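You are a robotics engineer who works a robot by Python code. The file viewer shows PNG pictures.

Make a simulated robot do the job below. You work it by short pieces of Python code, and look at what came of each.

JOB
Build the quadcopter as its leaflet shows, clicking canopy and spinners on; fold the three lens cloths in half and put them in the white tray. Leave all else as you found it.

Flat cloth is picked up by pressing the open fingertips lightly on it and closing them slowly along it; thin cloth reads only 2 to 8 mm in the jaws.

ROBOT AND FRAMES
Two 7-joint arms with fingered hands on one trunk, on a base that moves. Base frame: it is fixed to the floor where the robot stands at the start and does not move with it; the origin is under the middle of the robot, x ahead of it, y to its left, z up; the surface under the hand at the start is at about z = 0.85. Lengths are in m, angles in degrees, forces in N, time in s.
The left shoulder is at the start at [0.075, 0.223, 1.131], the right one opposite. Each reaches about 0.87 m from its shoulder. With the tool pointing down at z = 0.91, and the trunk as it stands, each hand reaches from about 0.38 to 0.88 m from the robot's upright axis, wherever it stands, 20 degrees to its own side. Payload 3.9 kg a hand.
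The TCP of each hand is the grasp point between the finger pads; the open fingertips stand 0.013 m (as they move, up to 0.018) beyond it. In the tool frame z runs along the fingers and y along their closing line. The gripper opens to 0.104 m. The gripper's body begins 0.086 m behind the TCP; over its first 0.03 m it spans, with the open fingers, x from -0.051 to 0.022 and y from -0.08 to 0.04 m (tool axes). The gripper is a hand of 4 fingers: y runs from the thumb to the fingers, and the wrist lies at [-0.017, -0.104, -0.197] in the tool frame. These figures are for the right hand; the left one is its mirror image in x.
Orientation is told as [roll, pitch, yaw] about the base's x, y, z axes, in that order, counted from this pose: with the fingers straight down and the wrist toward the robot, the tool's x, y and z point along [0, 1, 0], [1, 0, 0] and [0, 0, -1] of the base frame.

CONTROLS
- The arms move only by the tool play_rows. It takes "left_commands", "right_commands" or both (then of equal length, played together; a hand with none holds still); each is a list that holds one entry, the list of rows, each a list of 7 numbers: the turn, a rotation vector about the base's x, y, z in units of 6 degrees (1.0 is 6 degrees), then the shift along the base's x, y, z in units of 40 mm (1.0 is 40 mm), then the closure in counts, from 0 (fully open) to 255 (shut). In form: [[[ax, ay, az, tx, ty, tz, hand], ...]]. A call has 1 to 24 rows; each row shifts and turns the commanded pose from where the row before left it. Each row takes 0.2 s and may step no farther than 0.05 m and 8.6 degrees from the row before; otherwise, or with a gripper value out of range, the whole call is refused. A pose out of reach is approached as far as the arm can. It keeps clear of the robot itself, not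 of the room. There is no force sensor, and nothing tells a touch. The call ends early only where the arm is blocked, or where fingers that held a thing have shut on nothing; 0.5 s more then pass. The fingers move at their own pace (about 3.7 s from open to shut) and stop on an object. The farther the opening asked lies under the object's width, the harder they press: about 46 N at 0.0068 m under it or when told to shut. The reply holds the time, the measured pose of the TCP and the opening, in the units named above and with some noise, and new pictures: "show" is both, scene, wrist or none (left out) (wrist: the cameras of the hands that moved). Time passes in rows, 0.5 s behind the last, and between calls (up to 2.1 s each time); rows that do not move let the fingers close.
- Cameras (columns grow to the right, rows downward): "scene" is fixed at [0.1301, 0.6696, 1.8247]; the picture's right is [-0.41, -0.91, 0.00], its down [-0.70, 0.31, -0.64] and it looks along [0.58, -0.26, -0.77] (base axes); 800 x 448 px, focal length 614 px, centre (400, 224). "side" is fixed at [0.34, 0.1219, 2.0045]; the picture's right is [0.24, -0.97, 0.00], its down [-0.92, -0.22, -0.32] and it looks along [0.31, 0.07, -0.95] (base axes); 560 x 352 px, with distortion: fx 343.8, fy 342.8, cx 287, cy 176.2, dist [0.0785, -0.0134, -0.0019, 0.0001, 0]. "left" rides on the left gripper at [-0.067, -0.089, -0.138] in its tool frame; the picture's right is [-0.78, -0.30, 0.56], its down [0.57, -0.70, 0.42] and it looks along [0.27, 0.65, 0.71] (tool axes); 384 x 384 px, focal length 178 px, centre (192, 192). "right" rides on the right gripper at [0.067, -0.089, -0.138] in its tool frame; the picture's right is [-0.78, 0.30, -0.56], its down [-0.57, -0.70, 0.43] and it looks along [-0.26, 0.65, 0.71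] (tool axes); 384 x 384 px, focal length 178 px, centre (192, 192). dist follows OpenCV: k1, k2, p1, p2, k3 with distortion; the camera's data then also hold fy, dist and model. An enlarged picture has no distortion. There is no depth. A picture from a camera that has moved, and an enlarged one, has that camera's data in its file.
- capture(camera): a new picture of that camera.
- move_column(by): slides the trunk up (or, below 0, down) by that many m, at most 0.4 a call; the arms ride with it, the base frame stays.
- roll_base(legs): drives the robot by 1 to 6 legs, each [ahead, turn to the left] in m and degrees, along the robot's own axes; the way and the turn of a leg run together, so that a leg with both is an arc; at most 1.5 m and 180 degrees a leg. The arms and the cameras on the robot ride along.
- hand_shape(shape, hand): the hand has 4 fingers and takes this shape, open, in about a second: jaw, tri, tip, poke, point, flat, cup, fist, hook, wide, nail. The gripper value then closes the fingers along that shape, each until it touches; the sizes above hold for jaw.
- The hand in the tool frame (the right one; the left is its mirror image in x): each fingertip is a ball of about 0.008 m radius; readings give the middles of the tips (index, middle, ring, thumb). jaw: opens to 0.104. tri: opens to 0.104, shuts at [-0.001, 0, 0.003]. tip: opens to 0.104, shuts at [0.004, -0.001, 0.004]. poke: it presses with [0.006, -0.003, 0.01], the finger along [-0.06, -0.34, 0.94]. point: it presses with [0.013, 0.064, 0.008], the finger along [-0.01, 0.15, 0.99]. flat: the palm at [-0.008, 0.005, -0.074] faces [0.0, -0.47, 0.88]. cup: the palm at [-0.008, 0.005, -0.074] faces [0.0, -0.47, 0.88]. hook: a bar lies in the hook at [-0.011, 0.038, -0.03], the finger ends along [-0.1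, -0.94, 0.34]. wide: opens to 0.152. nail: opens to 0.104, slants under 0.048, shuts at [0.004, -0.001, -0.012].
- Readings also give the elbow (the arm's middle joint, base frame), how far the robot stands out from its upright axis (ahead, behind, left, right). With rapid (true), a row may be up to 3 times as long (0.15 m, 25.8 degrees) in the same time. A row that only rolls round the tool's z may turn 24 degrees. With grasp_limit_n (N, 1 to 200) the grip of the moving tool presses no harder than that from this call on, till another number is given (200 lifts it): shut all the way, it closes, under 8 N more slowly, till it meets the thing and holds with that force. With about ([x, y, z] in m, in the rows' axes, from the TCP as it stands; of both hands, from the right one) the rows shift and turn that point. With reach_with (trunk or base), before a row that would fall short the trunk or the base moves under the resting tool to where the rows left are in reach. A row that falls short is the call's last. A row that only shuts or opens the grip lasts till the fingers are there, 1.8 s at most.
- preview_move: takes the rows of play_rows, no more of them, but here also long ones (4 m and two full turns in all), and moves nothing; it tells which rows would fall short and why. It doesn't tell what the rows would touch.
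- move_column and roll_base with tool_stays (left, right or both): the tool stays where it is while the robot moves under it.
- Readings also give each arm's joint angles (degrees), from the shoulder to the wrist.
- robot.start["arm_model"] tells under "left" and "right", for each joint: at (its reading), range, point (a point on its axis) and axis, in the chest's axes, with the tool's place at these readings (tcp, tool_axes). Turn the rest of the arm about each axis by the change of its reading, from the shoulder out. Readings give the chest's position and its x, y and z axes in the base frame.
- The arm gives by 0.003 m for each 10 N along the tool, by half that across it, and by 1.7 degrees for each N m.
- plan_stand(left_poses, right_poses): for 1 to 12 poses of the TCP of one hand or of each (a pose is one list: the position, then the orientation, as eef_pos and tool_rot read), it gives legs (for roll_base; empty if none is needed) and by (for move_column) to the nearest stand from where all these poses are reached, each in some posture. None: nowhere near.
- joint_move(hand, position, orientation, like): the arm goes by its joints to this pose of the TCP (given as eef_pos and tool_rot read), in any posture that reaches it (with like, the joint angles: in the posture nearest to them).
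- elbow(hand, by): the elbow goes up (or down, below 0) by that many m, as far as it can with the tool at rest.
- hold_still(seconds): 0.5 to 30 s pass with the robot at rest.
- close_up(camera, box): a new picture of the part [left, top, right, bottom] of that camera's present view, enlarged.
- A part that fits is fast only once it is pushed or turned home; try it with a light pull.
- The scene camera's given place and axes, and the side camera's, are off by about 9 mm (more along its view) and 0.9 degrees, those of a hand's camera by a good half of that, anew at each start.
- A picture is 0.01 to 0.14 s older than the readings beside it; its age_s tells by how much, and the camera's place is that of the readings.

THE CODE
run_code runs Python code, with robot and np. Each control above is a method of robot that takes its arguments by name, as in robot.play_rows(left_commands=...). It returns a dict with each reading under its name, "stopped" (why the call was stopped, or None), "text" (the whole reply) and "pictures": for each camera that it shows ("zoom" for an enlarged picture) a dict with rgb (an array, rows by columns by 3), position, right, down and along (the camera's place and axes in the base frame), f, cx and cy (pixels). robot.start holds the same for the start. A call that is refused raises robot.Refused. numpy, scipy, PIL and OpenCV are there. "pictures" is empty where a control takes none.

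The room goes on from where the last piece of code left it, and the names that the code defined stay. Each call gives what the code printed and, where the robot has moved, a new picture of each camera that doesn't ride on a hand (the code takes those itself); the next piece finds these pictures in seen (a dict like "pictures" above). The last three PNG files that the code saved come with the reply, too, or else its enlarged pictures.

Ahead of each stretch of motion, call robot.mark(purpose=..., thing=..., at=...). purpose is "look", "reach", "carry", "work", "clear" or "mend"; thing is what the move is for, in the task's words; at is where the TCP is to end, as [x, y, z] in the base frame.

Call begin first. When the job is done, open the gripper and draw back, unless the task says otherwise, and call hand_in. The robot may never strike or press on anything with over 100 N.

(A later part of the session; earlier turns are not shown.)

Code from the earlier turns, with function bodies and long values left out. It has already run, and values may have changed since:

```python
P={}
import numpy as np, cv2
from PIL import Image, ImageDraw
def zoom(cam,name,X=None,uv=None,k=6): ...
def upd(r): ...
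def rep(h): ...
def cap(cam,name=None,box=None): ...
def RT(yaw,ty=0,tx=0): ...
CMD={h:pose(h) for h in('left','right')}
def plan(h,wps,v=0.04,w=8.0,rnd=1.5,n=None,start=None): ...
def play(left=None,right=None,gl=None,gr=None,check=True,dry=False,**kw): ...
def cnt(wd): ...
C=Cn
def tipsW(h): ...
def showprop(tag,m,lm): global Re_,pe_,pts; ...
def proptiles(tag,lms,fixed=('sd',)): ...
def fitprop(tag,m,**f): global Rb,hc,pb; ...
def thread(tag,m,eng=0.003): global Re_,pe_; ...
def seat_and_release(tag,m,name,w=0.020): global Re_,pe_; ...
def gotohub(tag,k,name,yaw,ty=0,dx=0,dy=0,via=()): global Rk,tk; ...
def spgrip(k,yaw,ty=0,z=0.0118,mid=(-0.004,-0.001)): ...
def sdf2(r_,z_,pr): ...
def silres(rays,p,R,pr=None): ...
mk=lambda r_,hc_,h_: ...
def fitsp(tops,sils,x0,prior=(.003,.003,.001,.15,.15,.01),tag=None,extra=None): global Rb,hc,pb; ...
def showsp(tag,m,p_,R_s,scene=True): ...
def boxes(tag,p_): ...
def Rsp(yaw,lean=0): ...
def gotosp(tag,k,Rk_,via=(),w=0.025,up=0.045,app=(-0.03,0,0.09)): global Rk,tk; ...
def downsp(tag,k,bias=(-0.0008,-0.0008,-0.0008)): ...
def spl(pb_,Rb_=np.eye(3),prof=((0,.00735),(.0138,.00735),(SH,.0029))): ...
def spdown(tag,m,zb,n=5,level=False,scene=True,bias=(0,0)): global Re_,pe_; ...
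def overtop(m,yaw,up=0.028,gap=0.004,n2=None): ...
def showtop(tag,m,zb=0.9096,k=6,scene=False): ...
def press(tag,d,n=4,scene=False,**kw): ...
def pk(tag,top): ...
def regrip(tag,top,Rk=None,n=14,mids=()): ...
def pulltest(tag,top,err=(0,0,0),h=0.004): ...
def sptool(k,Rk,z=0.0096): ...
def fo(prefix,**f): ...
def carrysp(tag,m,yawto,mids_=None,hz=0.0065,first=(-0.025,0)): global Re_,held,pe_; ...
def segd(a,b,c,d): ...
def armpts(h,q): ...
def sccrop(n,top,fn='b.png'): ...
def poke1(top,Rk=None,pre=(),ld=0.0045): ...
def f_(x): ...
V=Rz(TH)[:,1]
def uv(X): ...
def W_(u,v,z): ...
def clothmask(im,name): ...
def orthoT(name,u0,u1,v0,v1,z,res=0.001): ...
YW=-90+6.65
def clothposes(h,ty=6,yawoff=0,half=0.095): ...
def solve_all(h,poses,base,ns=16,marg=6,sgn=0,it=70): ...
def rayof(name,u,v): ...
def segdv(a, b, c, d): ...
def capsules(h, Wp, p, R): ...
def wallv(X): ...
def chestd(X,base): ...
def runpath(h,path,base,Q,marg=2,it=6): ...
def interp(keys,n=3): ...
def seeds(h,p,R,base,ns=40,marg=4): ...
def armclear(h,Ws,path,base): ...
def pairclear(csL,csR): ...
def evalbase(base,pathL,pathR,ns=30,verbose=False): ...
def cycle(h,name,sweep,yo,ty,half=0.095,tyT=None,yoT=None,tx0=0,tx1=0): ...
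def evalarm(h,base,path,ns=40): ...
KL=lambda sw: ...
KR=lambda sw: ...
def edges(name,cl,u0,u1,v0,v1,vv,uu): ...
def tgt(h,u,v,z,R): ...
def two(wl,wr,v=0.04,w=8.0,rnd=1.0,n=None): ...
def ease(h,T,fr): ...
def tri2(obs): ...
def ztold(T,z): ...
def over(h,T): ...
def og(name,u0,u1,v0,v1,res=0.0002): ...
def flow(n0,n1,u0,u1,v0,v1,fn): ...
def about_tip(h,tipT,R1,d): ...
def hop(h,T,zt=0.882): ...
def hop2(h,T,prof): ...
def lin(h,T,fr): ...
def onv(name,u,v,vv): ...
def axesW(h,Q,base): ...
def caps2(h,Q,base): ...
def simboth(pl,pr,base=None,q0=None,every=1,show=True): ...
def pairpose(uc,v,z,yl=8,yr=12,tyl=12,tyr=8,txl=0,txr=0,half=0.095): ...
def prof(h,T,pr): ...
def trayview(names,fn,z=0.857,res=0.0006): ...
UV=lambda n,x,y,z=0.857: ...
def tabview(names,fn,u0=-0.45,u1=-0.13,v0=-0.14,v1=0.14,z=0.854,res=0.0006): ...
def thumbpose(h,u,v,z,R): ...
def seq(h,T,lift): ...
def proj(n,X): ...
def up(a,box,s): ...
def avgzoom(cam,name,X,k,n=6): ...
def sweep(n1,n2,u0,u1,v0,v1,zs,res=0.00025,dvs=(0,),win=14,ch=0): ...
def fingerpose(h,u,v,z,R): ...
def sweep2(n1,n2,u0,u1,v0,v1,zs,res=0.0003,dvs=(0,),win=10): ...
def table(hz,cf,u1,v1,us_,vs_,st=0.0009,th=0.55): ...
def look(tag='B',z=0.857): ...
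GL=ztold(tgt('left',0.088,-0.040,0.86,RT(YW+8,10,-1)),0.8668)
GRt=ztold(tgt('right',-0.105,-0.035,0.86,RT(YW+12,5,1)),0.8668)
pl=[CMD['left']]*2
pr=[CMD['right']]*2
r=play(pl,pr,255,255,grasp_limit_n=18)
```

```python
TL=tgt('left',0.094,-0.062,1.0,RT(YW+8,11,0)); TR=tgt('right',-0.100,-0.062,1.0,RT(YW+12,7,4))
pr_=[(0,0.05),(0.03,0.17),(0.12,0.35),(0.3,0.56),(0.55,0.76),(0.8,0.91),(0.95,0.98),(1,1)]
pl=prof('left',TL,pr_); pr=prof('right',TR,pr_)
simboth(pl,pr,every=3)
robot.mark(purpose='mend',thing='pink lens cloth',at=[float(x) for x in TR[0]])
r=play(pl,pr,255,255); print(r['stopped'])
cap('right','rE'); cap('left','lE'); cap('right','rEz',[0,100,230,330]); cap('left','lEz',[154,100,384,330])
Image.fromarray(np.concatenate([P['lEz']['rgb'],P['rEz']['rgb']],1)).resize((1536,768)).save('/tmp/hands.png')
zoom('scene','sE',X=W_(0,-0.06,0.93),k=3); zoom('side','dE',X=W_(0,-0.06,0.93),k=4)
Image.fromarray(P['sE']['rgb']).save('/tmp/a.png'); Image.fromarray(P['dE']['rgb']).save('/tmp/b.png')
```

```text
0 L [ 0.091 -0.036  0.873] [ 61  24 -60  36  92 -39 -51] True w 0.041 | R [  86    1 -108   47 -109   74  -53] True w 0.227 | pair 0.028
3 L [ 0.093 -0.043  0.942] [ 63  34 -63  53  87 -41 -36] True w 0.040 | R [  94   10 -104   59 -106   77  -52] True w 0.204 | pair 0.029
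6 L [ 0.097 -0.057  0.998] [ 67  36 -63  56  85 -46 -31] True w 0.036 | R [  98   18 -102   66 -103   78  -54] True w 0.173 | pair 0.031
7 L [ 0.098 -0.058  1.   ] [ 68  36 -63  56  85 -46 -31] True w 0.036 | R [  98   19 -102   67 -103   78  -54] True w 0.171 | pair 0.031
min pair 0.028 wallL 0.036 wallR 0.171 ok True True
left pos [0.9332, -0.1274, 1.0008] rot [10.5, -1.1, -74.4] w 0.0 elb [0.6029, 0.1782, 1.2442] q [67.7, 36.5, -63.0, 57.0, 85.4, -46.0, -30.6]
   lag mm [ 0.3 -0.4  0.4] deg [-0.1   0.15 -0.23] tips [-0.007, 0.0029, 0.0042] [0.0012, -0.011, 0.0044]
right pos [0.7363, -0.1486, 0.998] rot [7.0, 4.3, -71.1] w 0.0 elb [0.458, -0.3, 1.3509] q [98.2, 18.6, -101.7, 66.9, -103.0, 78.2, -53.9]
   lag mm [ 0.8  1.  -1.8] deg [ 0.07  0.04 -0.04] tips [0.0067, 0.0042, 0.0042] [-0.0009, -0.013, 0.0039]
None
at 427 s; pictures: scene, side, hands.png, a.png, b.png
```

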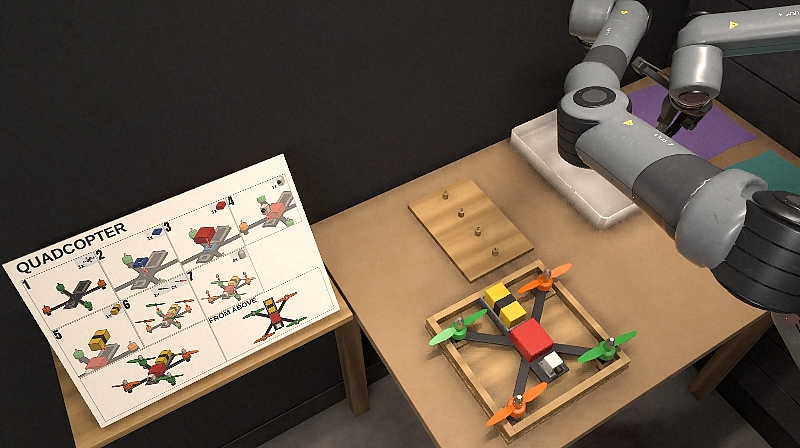

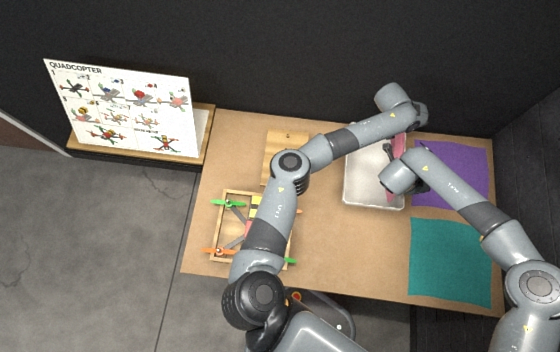

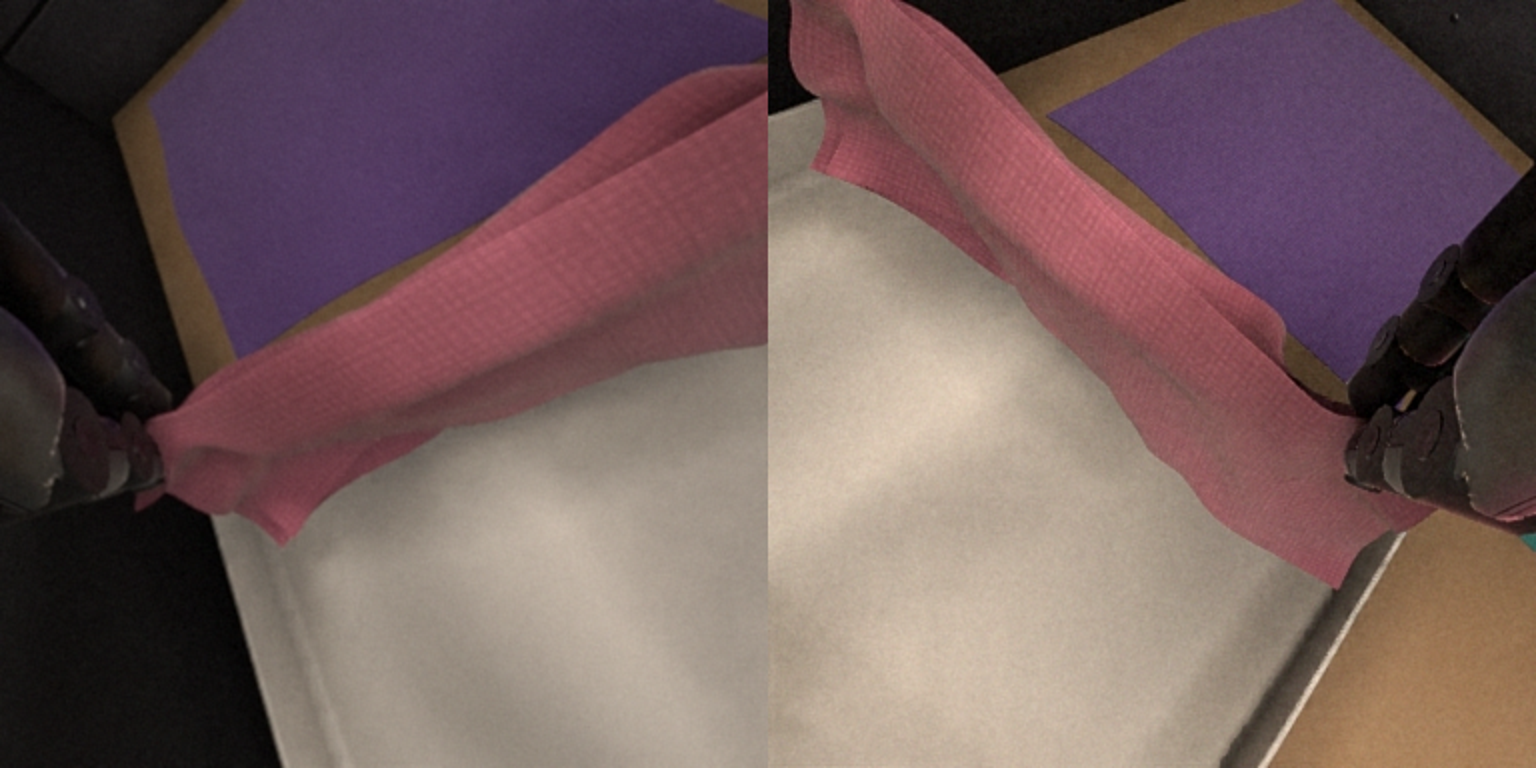

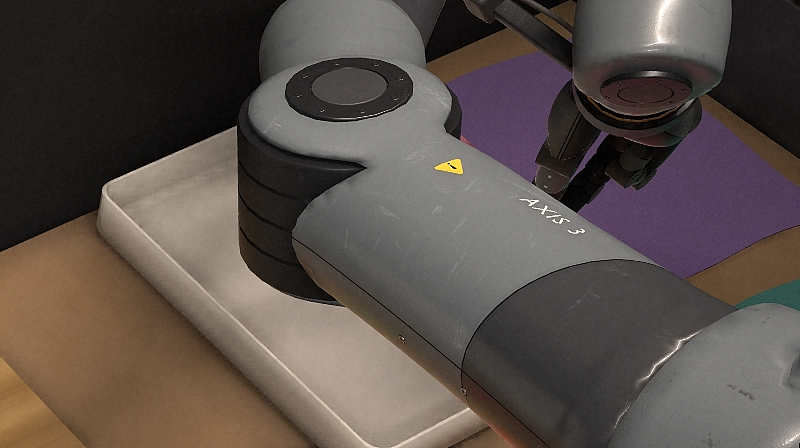

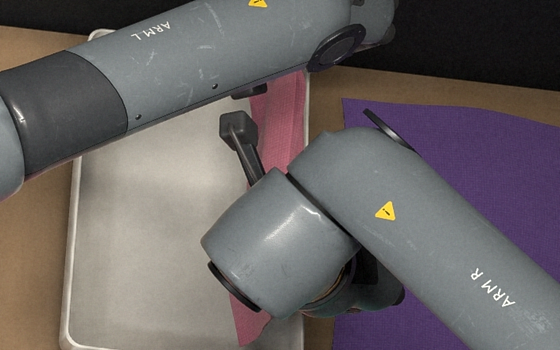

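```python
def sweep_paths(keys,uc=-0.003,half=0.097,v=0.022,**kw):
    wl=[];wr=[]
    for (vv_,z,txl,txr) in keys:
        a,b_=pairpose(uc,vv_,z,txl=txl,txr=txr,half=half,tyl=11,tyr=7,**kw); wl.append(a); wr.append(b_)
    return two(wl,wr,v=v,rnd=1.0)
pl,pr=sweep_paths([(-0.062,0.972,1,5),(-0.045,0.952,2,6),(-0.005,0.915,5,9),(0.028,0.889,7,11),(0.046,0.880,8,12)])
print(len(pl)); simboth(pl,pr,every=3); print(play(pl,pr,255,255,dry=True)[1][:200])
```

```text
9
0 L [ 0.097 -0.058  0.99 ] [ 67  36 -63  56  85 -45 -31] True w 0.036 | R [  97   18 -102   67 -103   77  -54] True w 0.171 | pair 0.031
3 L [ 0.096 -0.027  0.939] [ 64  35 -64  54  86 -44 -35] True w 0.037 | R [  92   11 -103   60 -104   74  -53] True w 0.195 | pair 0.030
6 L [0.096 0.022 0.897] [ 60  38 -65  54  86 -43 -39] True w 0.036 | R [  87    2 -102   50 -104   72  -53] True w 0.222 | pair 0.029
8 L [0.096 0.049 0.881] [ 58  40 -66  55  86 -43 -40] True w 0.036 | R [  85   -3 -102   44 -104   71  -54] True w 0.221 | pair 0.028
min pair 0.028 wallL 0.036 wallR 0.171 ok True True
every row is in reach
left fingertips at the last pose, as now bent (base frame): [[0.914, -0.025, 0.875], [0.931, -0.02, 0.878], [0.937, -0.02, 0.95], [0.919, -0.009, 0.879]]
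right fingertips at the
at 427 s; pictures: scene, side
```

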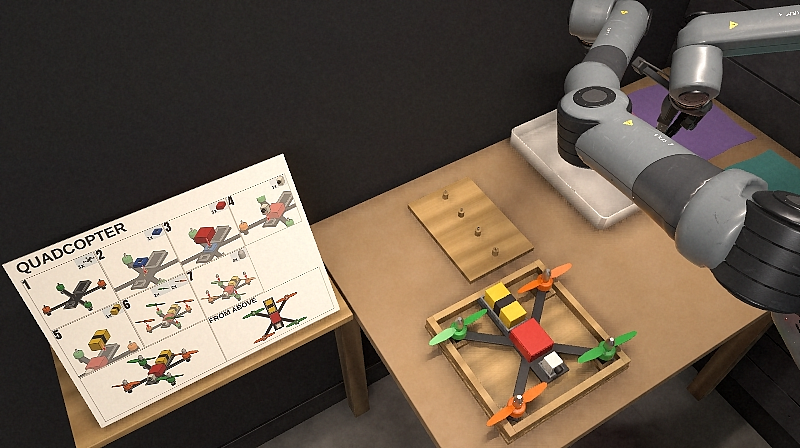

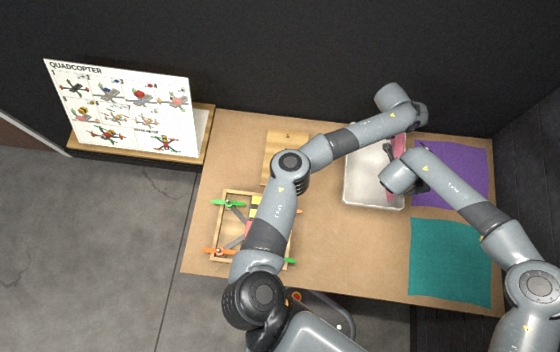

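```python
robot.mark(purpose='carry',thing='pink lens cloth',at=[float(x) for x in pr[-1][0]])
r=play(pl,pr,255,255); print(r['stopped'])
look('F',z=0.860)
```

```text
left pos [0.9191, -0.0208, 0.8808] rot [10.3, 7.1, -74.8] w 0.0 elb [0.588, 0.212, 1.204] q [57.8, 39.5, -65.6, 54.7, 86.4, -43.6, -40.3]
   lag mm [ 0.1 -0.2  0.1] deg [ 0.16  0.15 -0.13] tips [-0.007, 0.0029, 0.0042] [0.0012, -0.011, 0.0044]
right pos [0.7242, -0.0411, 0.8773] rot [6.9, 12.4, -71.3] w 0.0 elb [0.459, -0.2139, 1.253] q [85.0, -3.4, -101.6, 42.7, -104.0, 71.2, -54.3]
   lag mm [ 1.2  1.7 -2.2] deg [ 0.21  0.14 -0.25] tips [0.0067, 0.0042, 0.0042] [-0.0009, -0.013, 0.0039]
None
at 429 s; pictures: scene, side, hands.png, tv.png
```

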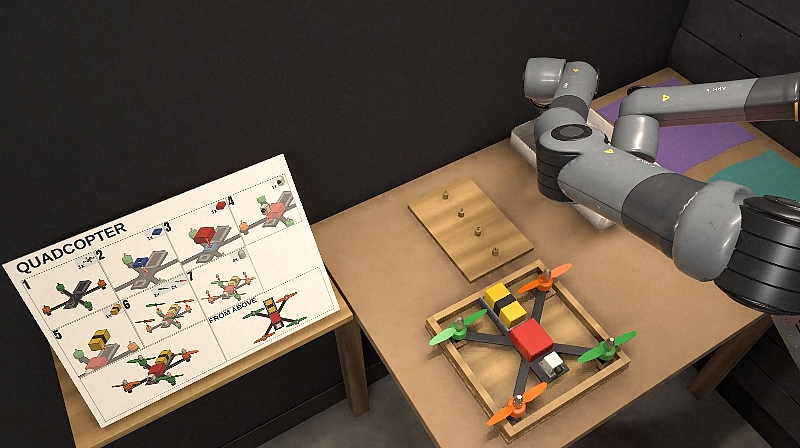

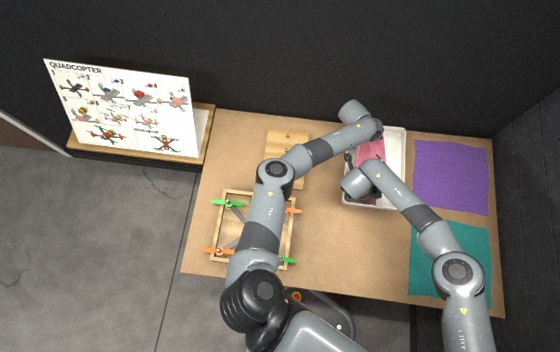

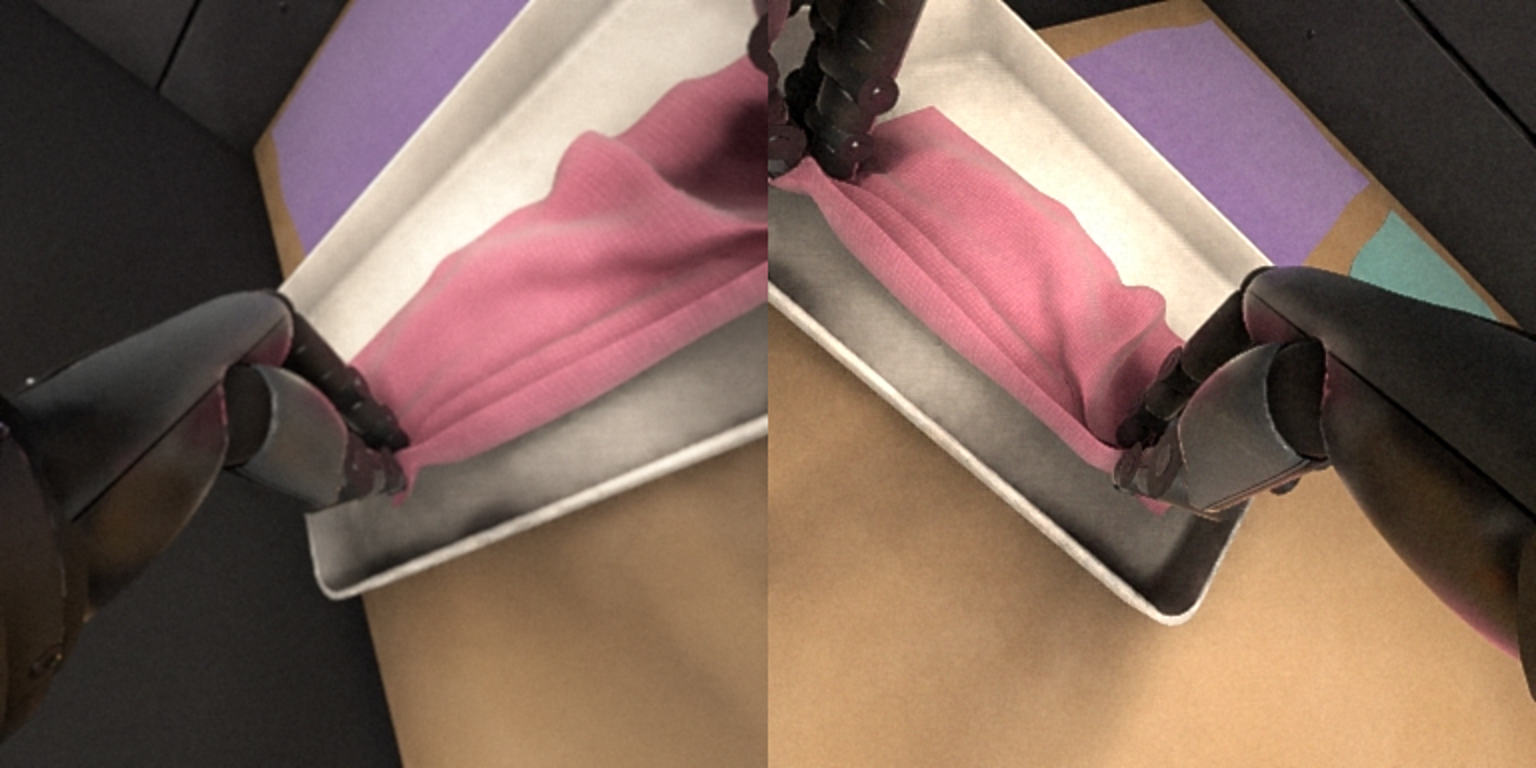

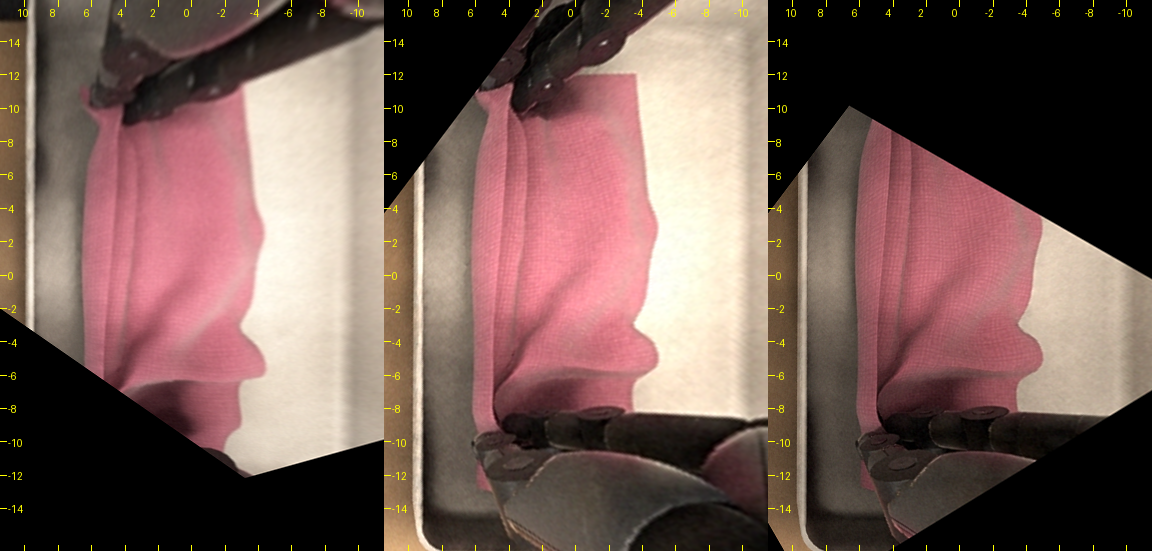

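```python
avgzoom('left','lFz',W_(-0.04,-0.01,0.865),2.6,n=3); avgzoom('right','rFz',W_(-0.02,-0.01,0.865),2.6,n=3); avgzoom('side','dFz',W_(-0.02,0.0,0.865),6,n=3)
Image.fromarray(np.concatenate([P['lFz']['rgb'],P['rFz']['rgb']],1)).resize((1536,768),Image.BICUBIC).save('/tmp/a.png')
Image.fromarray(P['dFz']['rgb']).resize((1120,704),Image.BICUBIC).save('/tmp/b.png')
```

```text
at 429 s; pictures: a.png, b.png
```

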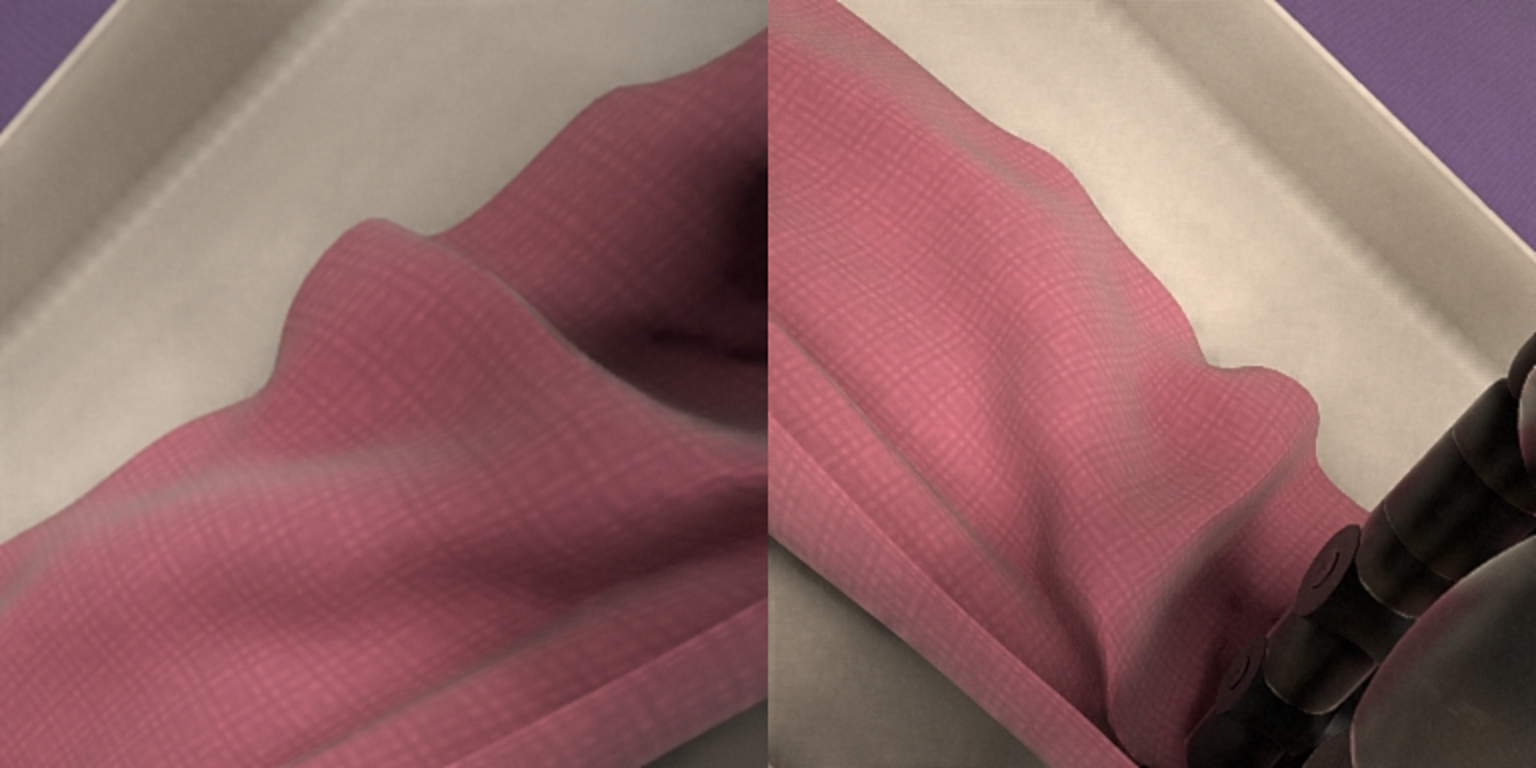

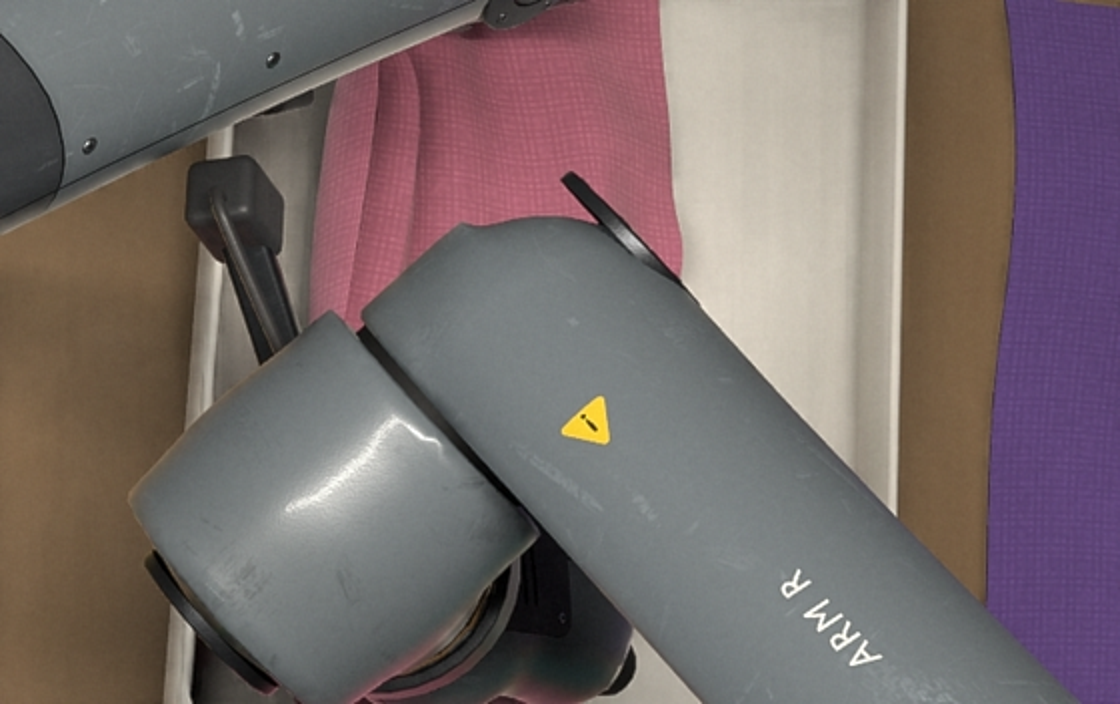

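```python
TL=tgt('left',0.085,0.035,0.945,RT(YW+7,9,5)); TR=tgt('right',-0.11,0.03,0.94,RT(YW+11,6,10))
L0,R0_=CMD['left'],CMD['right']
sh=lambda T,d:(T[0]+d,T[1])
def seq(T0,T,h):
    a=[T0,sh(T0,0.002*V),sh(T0,0.005*V),sh(T0,0.008*V+[0,0,0.002]),sh(T0,0.010*V+[0,0,0.008]),sh(T0,0.010*V+[0,0,0.02])]
    return a+plan(h,[T],v=0.018,start=a[-1])
pl=seq(L0,TL,'left'); pr=seq(R0_,TR,'right'); n=max(len(pl),len(pr)); pl+=[pl[-1]]*(n-len(pl)); pr+=[pr[-1]]*(n-len(pr))
simboth(pl,pr,show=False)
g=[cnt(0.03)]*6+[cnt(0.08)]*(n-6)
robot.mark(purpose='clear',thing='pink lens cloth',at=[float(x) for x in TR[0]])
r=play(pl,pr,g,g); print(r['stopped'])
look('G',z=0.860)
```

```text
min pair 0.028 wallL 0.036 wallR 0.221 ok True True
left pos [0.9114, -0.0324, 0.9459] rot [8.6, 4.2, -75.6] w 0.081 elb [0.5921, 0.243, 1.2319] q [60.0, 47.4, -64.7, 66.9, 88.5, -46.6, -34.6]
   lag mm [ 0.5 -0.1  0.4] deg [ 0.22  0.1  -0.18] tips [-0.0108, 0.0468, 0.0044] [0.0, -0.0492, 0.0031]
right pos [0.7154, -0.058, 0.9382] rot [6.0, 10.5, -71.9] w 0.0813 elb [0.4629, -0.2559, 1.275] q [85.9, 5.9, -90.2, 56.6, -112.8, 82.4, -52.5]
   lag mm [ 0.9  1.3 -1.9] deg [0.26 0.1  0.16] tips [0.0108, 0.0471, 0.0036] [0.0002, -0.0486, 0.0028]
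None
at 433 s; pictures: scene, side, hands.png, tv.png
```

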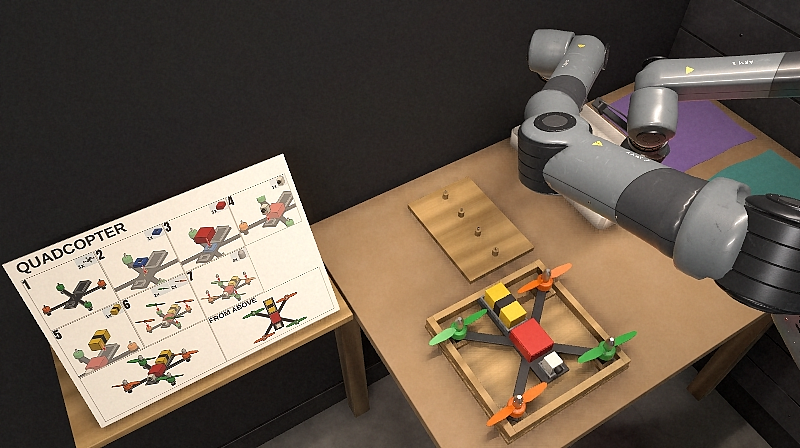

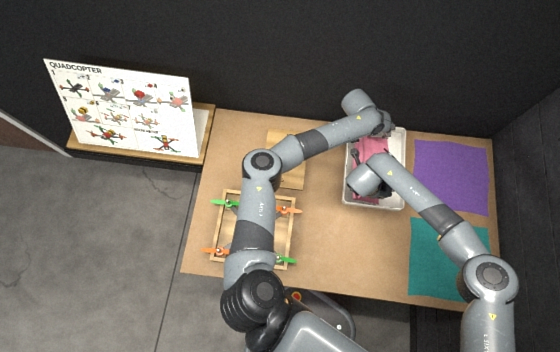

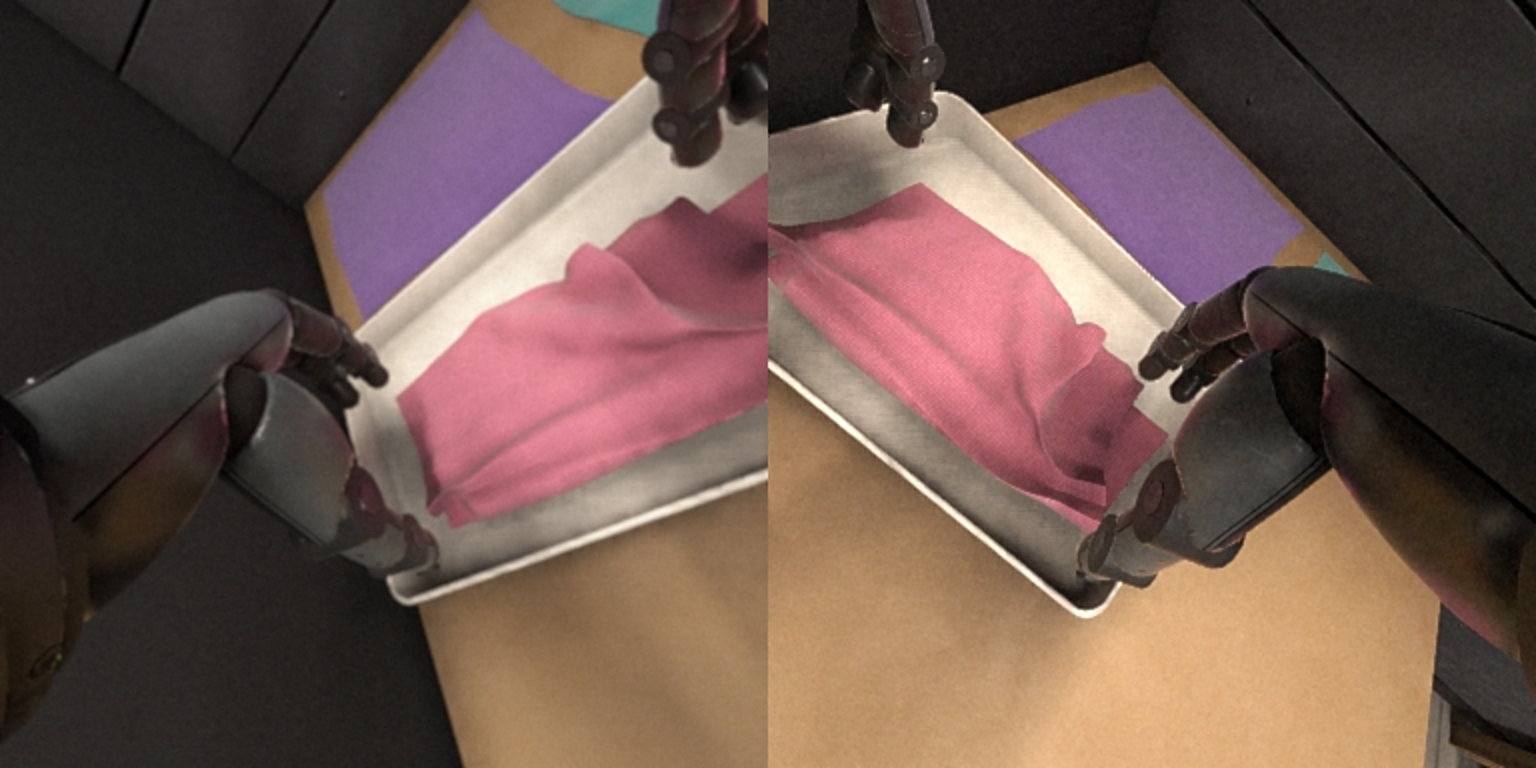

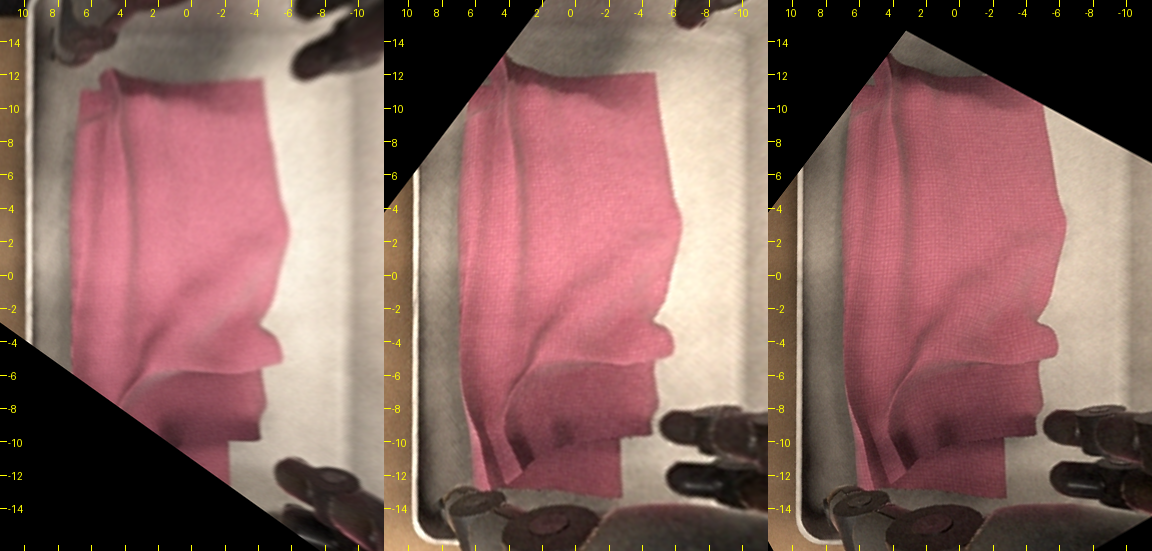

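```python
avgzoom('right','rGz',W_(-0.09,-0.03,0.86),4,n=2); avgzoom('left','lGz',W_(-0.08,-0.03,0.86),4,n=2)
ims=[]
for n in ('lGz','rGz'):
    im,us,vs=orthoT(n,-0.15,-0.01,-0.08,0.02,0.858,0.00025); im=Image.fromarray(im); d=ImageDraw.Draw(im)
    for v in np.arange(-0.07,0.011,0.01): x=(0.02-v)/0.00025; d.line([x,0,x,6],fill=(255,255,0)); d.text((x-8,7),'%d'%round(v*100),fill=(255,255,0))
    for u in np.arange(-0.14,-0.011,0.01): y=(-0.01-u)/0.00025; d.line([0,y,6,y],fill=(255,255,0)); d.text((8,y-5),'%d'%round(u*100),fill=(255,255,0))
    ims.append(np.array(im))
Image.fromarray(np.concatenate(ims,1)).save('/tmp/a.png')
print(uv(np.array(C('rGz')['position'])),C('rGz')['position'],uv(np.array(C('lGz')['position'])),C('lGz')['position'])
for yr,tyr in ((6,6),(10,8),(10,10)):
    Rr=RT(YW+yr,tyr,11)
    A_=fingerpose('right',-0.079,-0.038,0.8620,Rr); B_=fingerpose('right',-0.111,-0.035,0.8615,Rr)
    pr=prof('right',A_,[(0.15,0.15),(0.45,0.4),(0.8,0.62),(1,0.8),(1,0.93),(1,1)]); pr+=plan('right',[B_],v=0.008,start=A_)
    simboth([CMD['left']]*len(pr),pr,show=False); print(play(None,pr,None,cnt(0.08),dry=True))
```

```text
[[-0.0748  0.0971]] [0.7435 0.0069 1.0932] [[-0.0116  0.1039]] [0.8055 0.021  1.0817]
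min pair 0.010 wallL 0.044 wallR 0.197 ok True True
(12, 'every row is in reach\nright fingertips at the last pose, as now bent (base frame): [[0.732, -0.119, 0.861], [0.711, -0.124, 0.859], [0.677, -0.088, 0.924], [0.7, -0.029, 0.88]]')
min pair 0.022 wallL 0.044 wallR 0.206 ok True True
(12, 'every row is in reach\nright fingertips at the last pose, as now bent (base frame): [[0.732, -0.118, 0.862], [0.711, -0.125, 0.858], [0.673, -0.091, 0.923], [0.694, -0.031, 0.88]]')
min pair 0.026 wallL 0.044 wallR 0.201 ok True True
(12, 'every row is in reach\nright fingertips at the last pose, as now bent (base frame): [[0.732, -0.118, 0.862], [0.711, -0.125, 0.858], [0.671, -0.092, 0.922], [0.694, -0.031, 0.88]]')
at 433 s; pictures: scene, side, a.png
```

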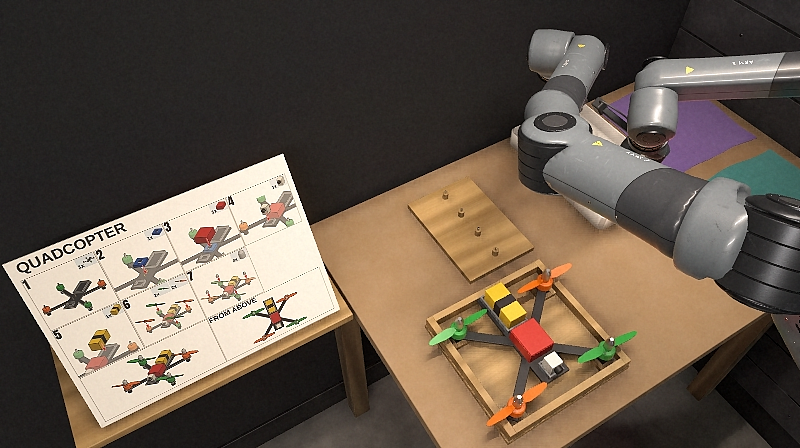

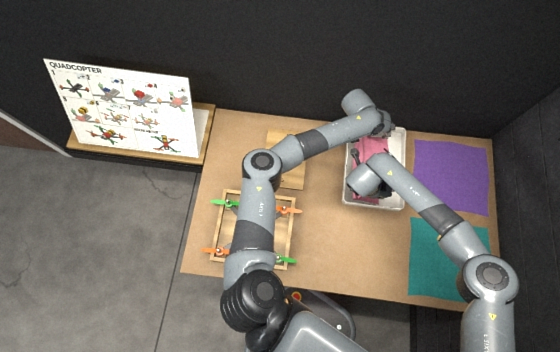

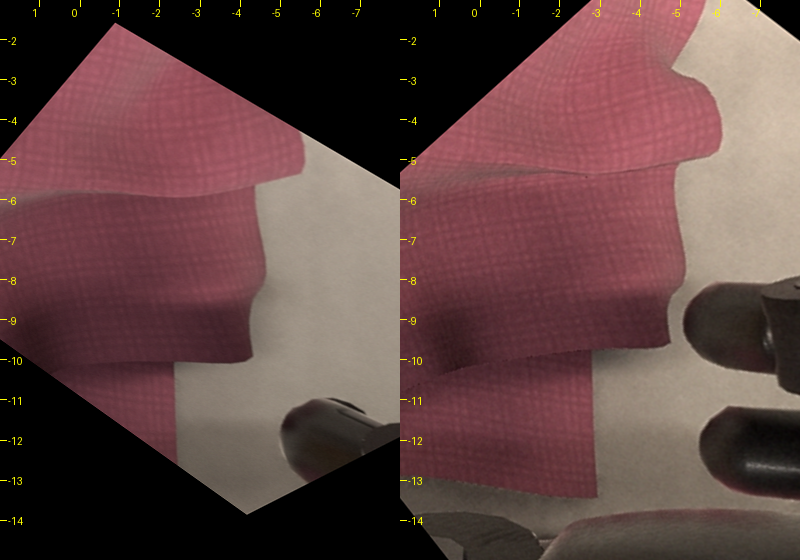

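```python
Rr=RT(YW+10,8,11)
A_=fingerpose('right',-0.077,-0.035,0.8628,Rr); B_=fingerpose('right',-0.110,-0.031,0.8624,Rr)
pr=prof('right',A_,[(0.15,0.15),(0.45,0.4),(0.8,0.62),(1,0.8),(1,0.93),(1,1)]); pr+=plan('right',[B_],v=0.008,start=A_)
robot.mark(purpose='work',thing='pink lens cloth',at=[float(x) for x in B_[0]])
r=play(None,pr,None,cnt(0.08)); print(r['stopped'],uv(tipsW('right')).round(3),tipsW('right')[:,2].round(4))
look('H',z=0.860)
```

```text
right pos [0.7102, -0.0744, 0.8771] rot [8.1, 10.6, -72.7] w 0.081 elb [0.4559, -0.2578, 1.245] q [80.4, 4.9, -94.5, 54.3, -116.4, 75.9, -49.0]
   lag mm [2.9 0.6 1.3] deg [-0.56 -0.26  0.31] tips [0.0108, 0.0471, 0.0036] [0.0002, -0.0486, 0.0028]
None [[-0.097 -0.028]
 [-0.118 -0.032]
 [-0.152  0.007]
 [-0.124  0.063]] [0.8663 0.8634 0.9259 0.8828]
at 435 s; pictures: scene, side, hands.png, tv.png
```

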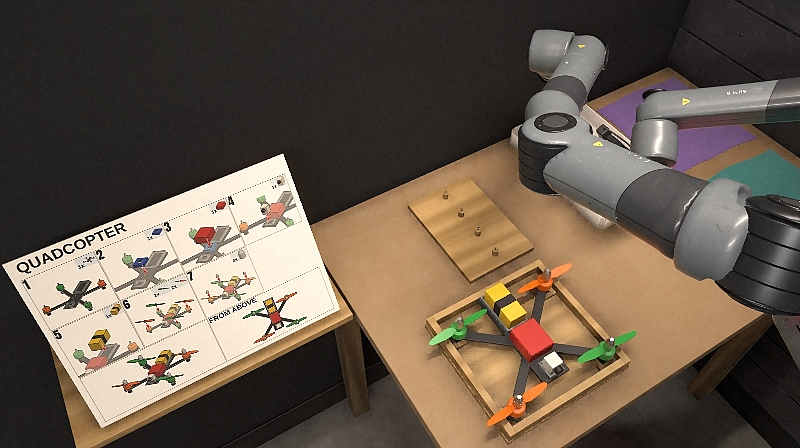

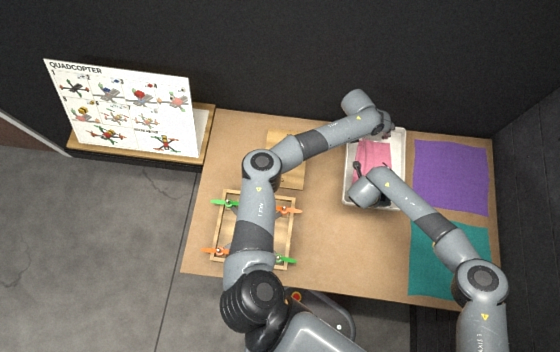

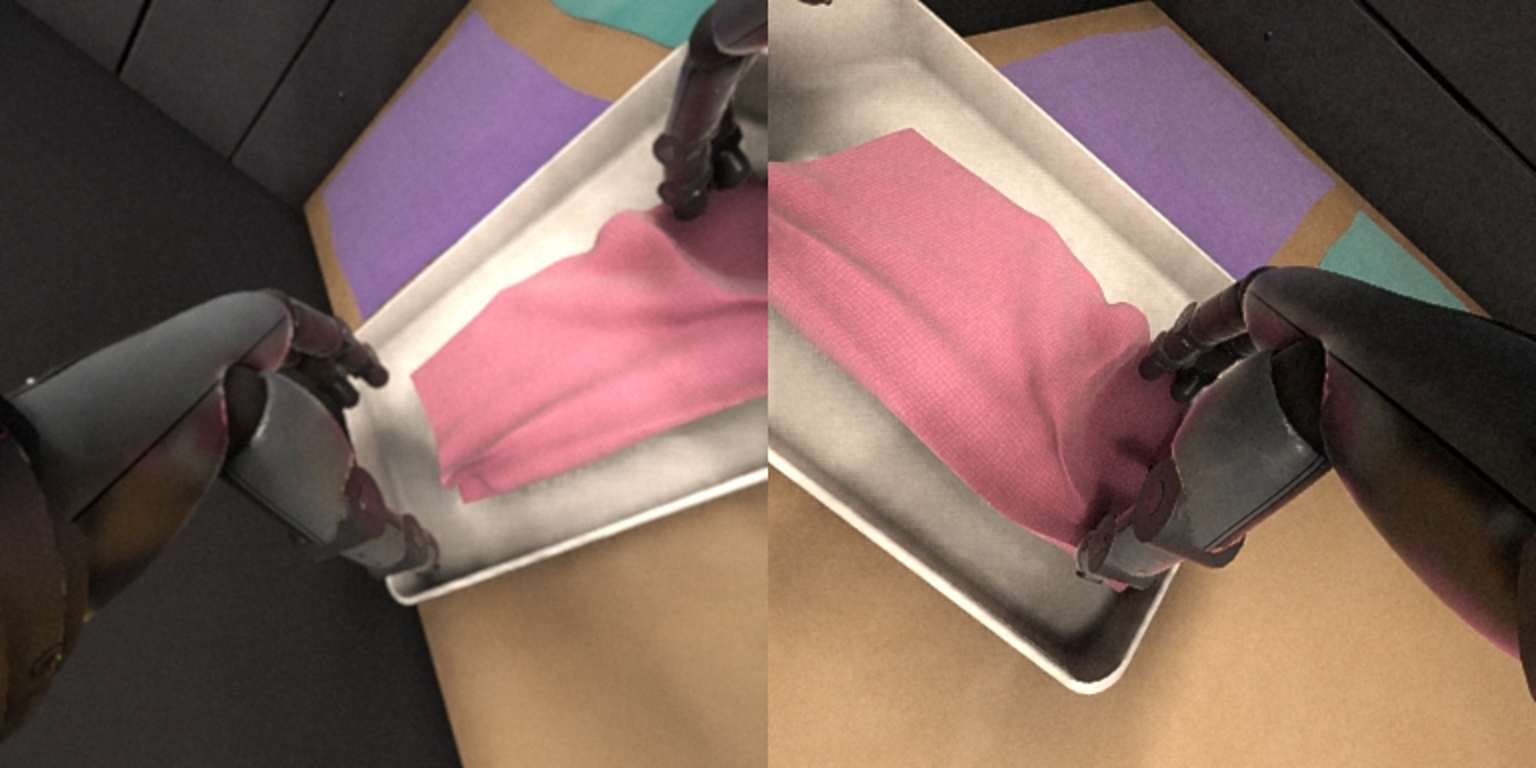

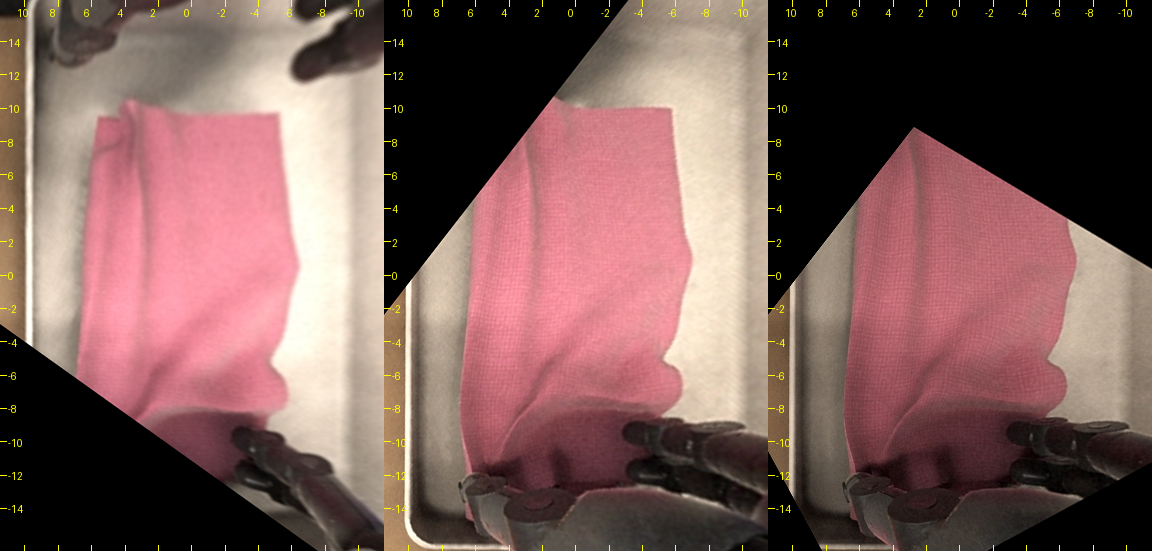

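```python
Rl=RT(YW+8,11,11)
A_=fingerpose('left',0.076,-0.034,0.8625,Rl); B_=fingerpose('left',0.102,-0.032,0.8622,Rl)
pl=prof('left',A_,[(0.15,0.15),(0.45,0.4),(0.8,0.62),(1,0.8),(1,0.93),(1,1)]); pl+=plan('left',[B_],v=0.007,start=A_)
simboth(pl,[CMD['right']]*len(pl),every=3); print(play(pl,None,cnt(0.08),None,dry=True))
```

```text
0 L [0.084 0.035 0.935] [ 60  46 -66  66  87 -46 -34] True w 0.047 | R [  80    5  -94   55 -116   76  -49] True w 0.211 | pair 0.047
3 L [0.069 0.016 0.889] [ 60  39 -71  61  80 -44 -28] True w 0.062 | R [  80    5  -94   55 -116   76  -49] True w 0.211 | pair 0.020
6 L [0.071 0.016 0.875] [ 60  37 -71  57  81 -43 -30] True w 0.061 | R [  80    5  -94   55 -116   76  -49] True w 0.211 | pair 0.024
9 L [0.089 0.018 0.875] [ 62  33 -70  48  85 -44 -38] True w 0.043 | R [  80    5  -94   55 -116   76  -49] True w 0.211 | pair 0.041
11 L [0.095 0.018 0.875] [ 62  30 -69  43  87 -45 -41] True w 0.036 | R [  80    5  -94   55 -116   76  -49] True w 0.211 | pair 0.047
min pair 0.020 wallL 0.036 wallR 0.211 ok True True
(12, 'every row is in reach\nleft fingertips at the last pose, as now bent (base frame): [[0.924, -0.098, 0.861], [0.945, -0.094, 0.864], [0.942, -0.05, 0.934], [0.909, -0.005, 0.88]]')
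at 435 s; pictures: scene, side
```

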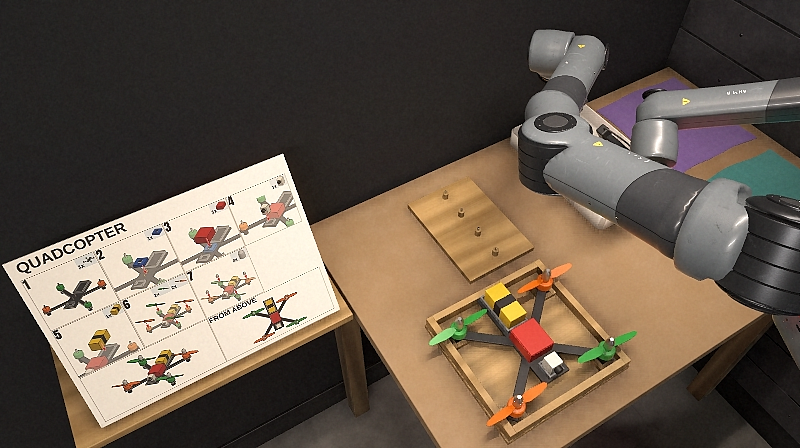

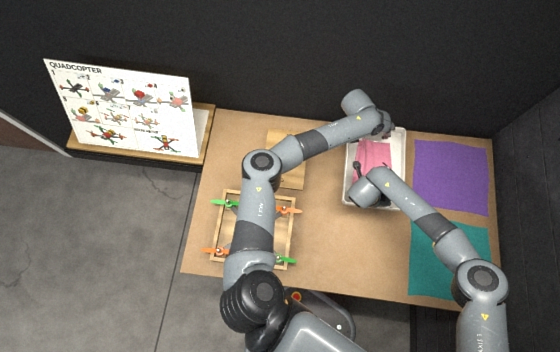

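```python
A_=fingerpose('left',0.077,-0.025,0.8625,Rl); B_=fingerpose('left',0.103,-0.024,0.8622,Rl)
pl=prof('left',A_,[(0.15,0.15),(0.45,0.4),(0.8,0.62),(1,0.8),(1,0.93),(1,1)]); pl+=plan('left',[B_],v=0.007,start=A_)
robot.mark(purpose='work',thing='pink lens cloth',at=[float(x) for x in B_[0]])
r=play(pl,None,cnt(0.08),None); print(r['stopped'],uv(tipsW('left')).round(3),tipsW('left')[:,2].round(4))
look('H',z=0.860)
```

```text
left pos [0.9196, -0.0459, 0.8781] rot [10.5, 9.3, -74.8] w 0.0813 elb [0.59, 0.175, 1.204] q [60.9, 32.8, -67.2, 46.6, 85.7, -44.9, -40.5]
   lag mm [-2.2 -2.3  3.5] deg [-0.68 -0.14 -0.2 ] tips [-0.0116, 0.0477, 0.0046] [0.0, -0.0492, 0.0031]
None [[ 0.088 -0.026]
 [ 0.11  -0.024]
 [ 0.111  0.02 ]
 [ 0.086  0.069]] [0.863  0.8677 0.9376 0.8841]
at 438 s; pictures: scene, side, hands.png, tv.png
```

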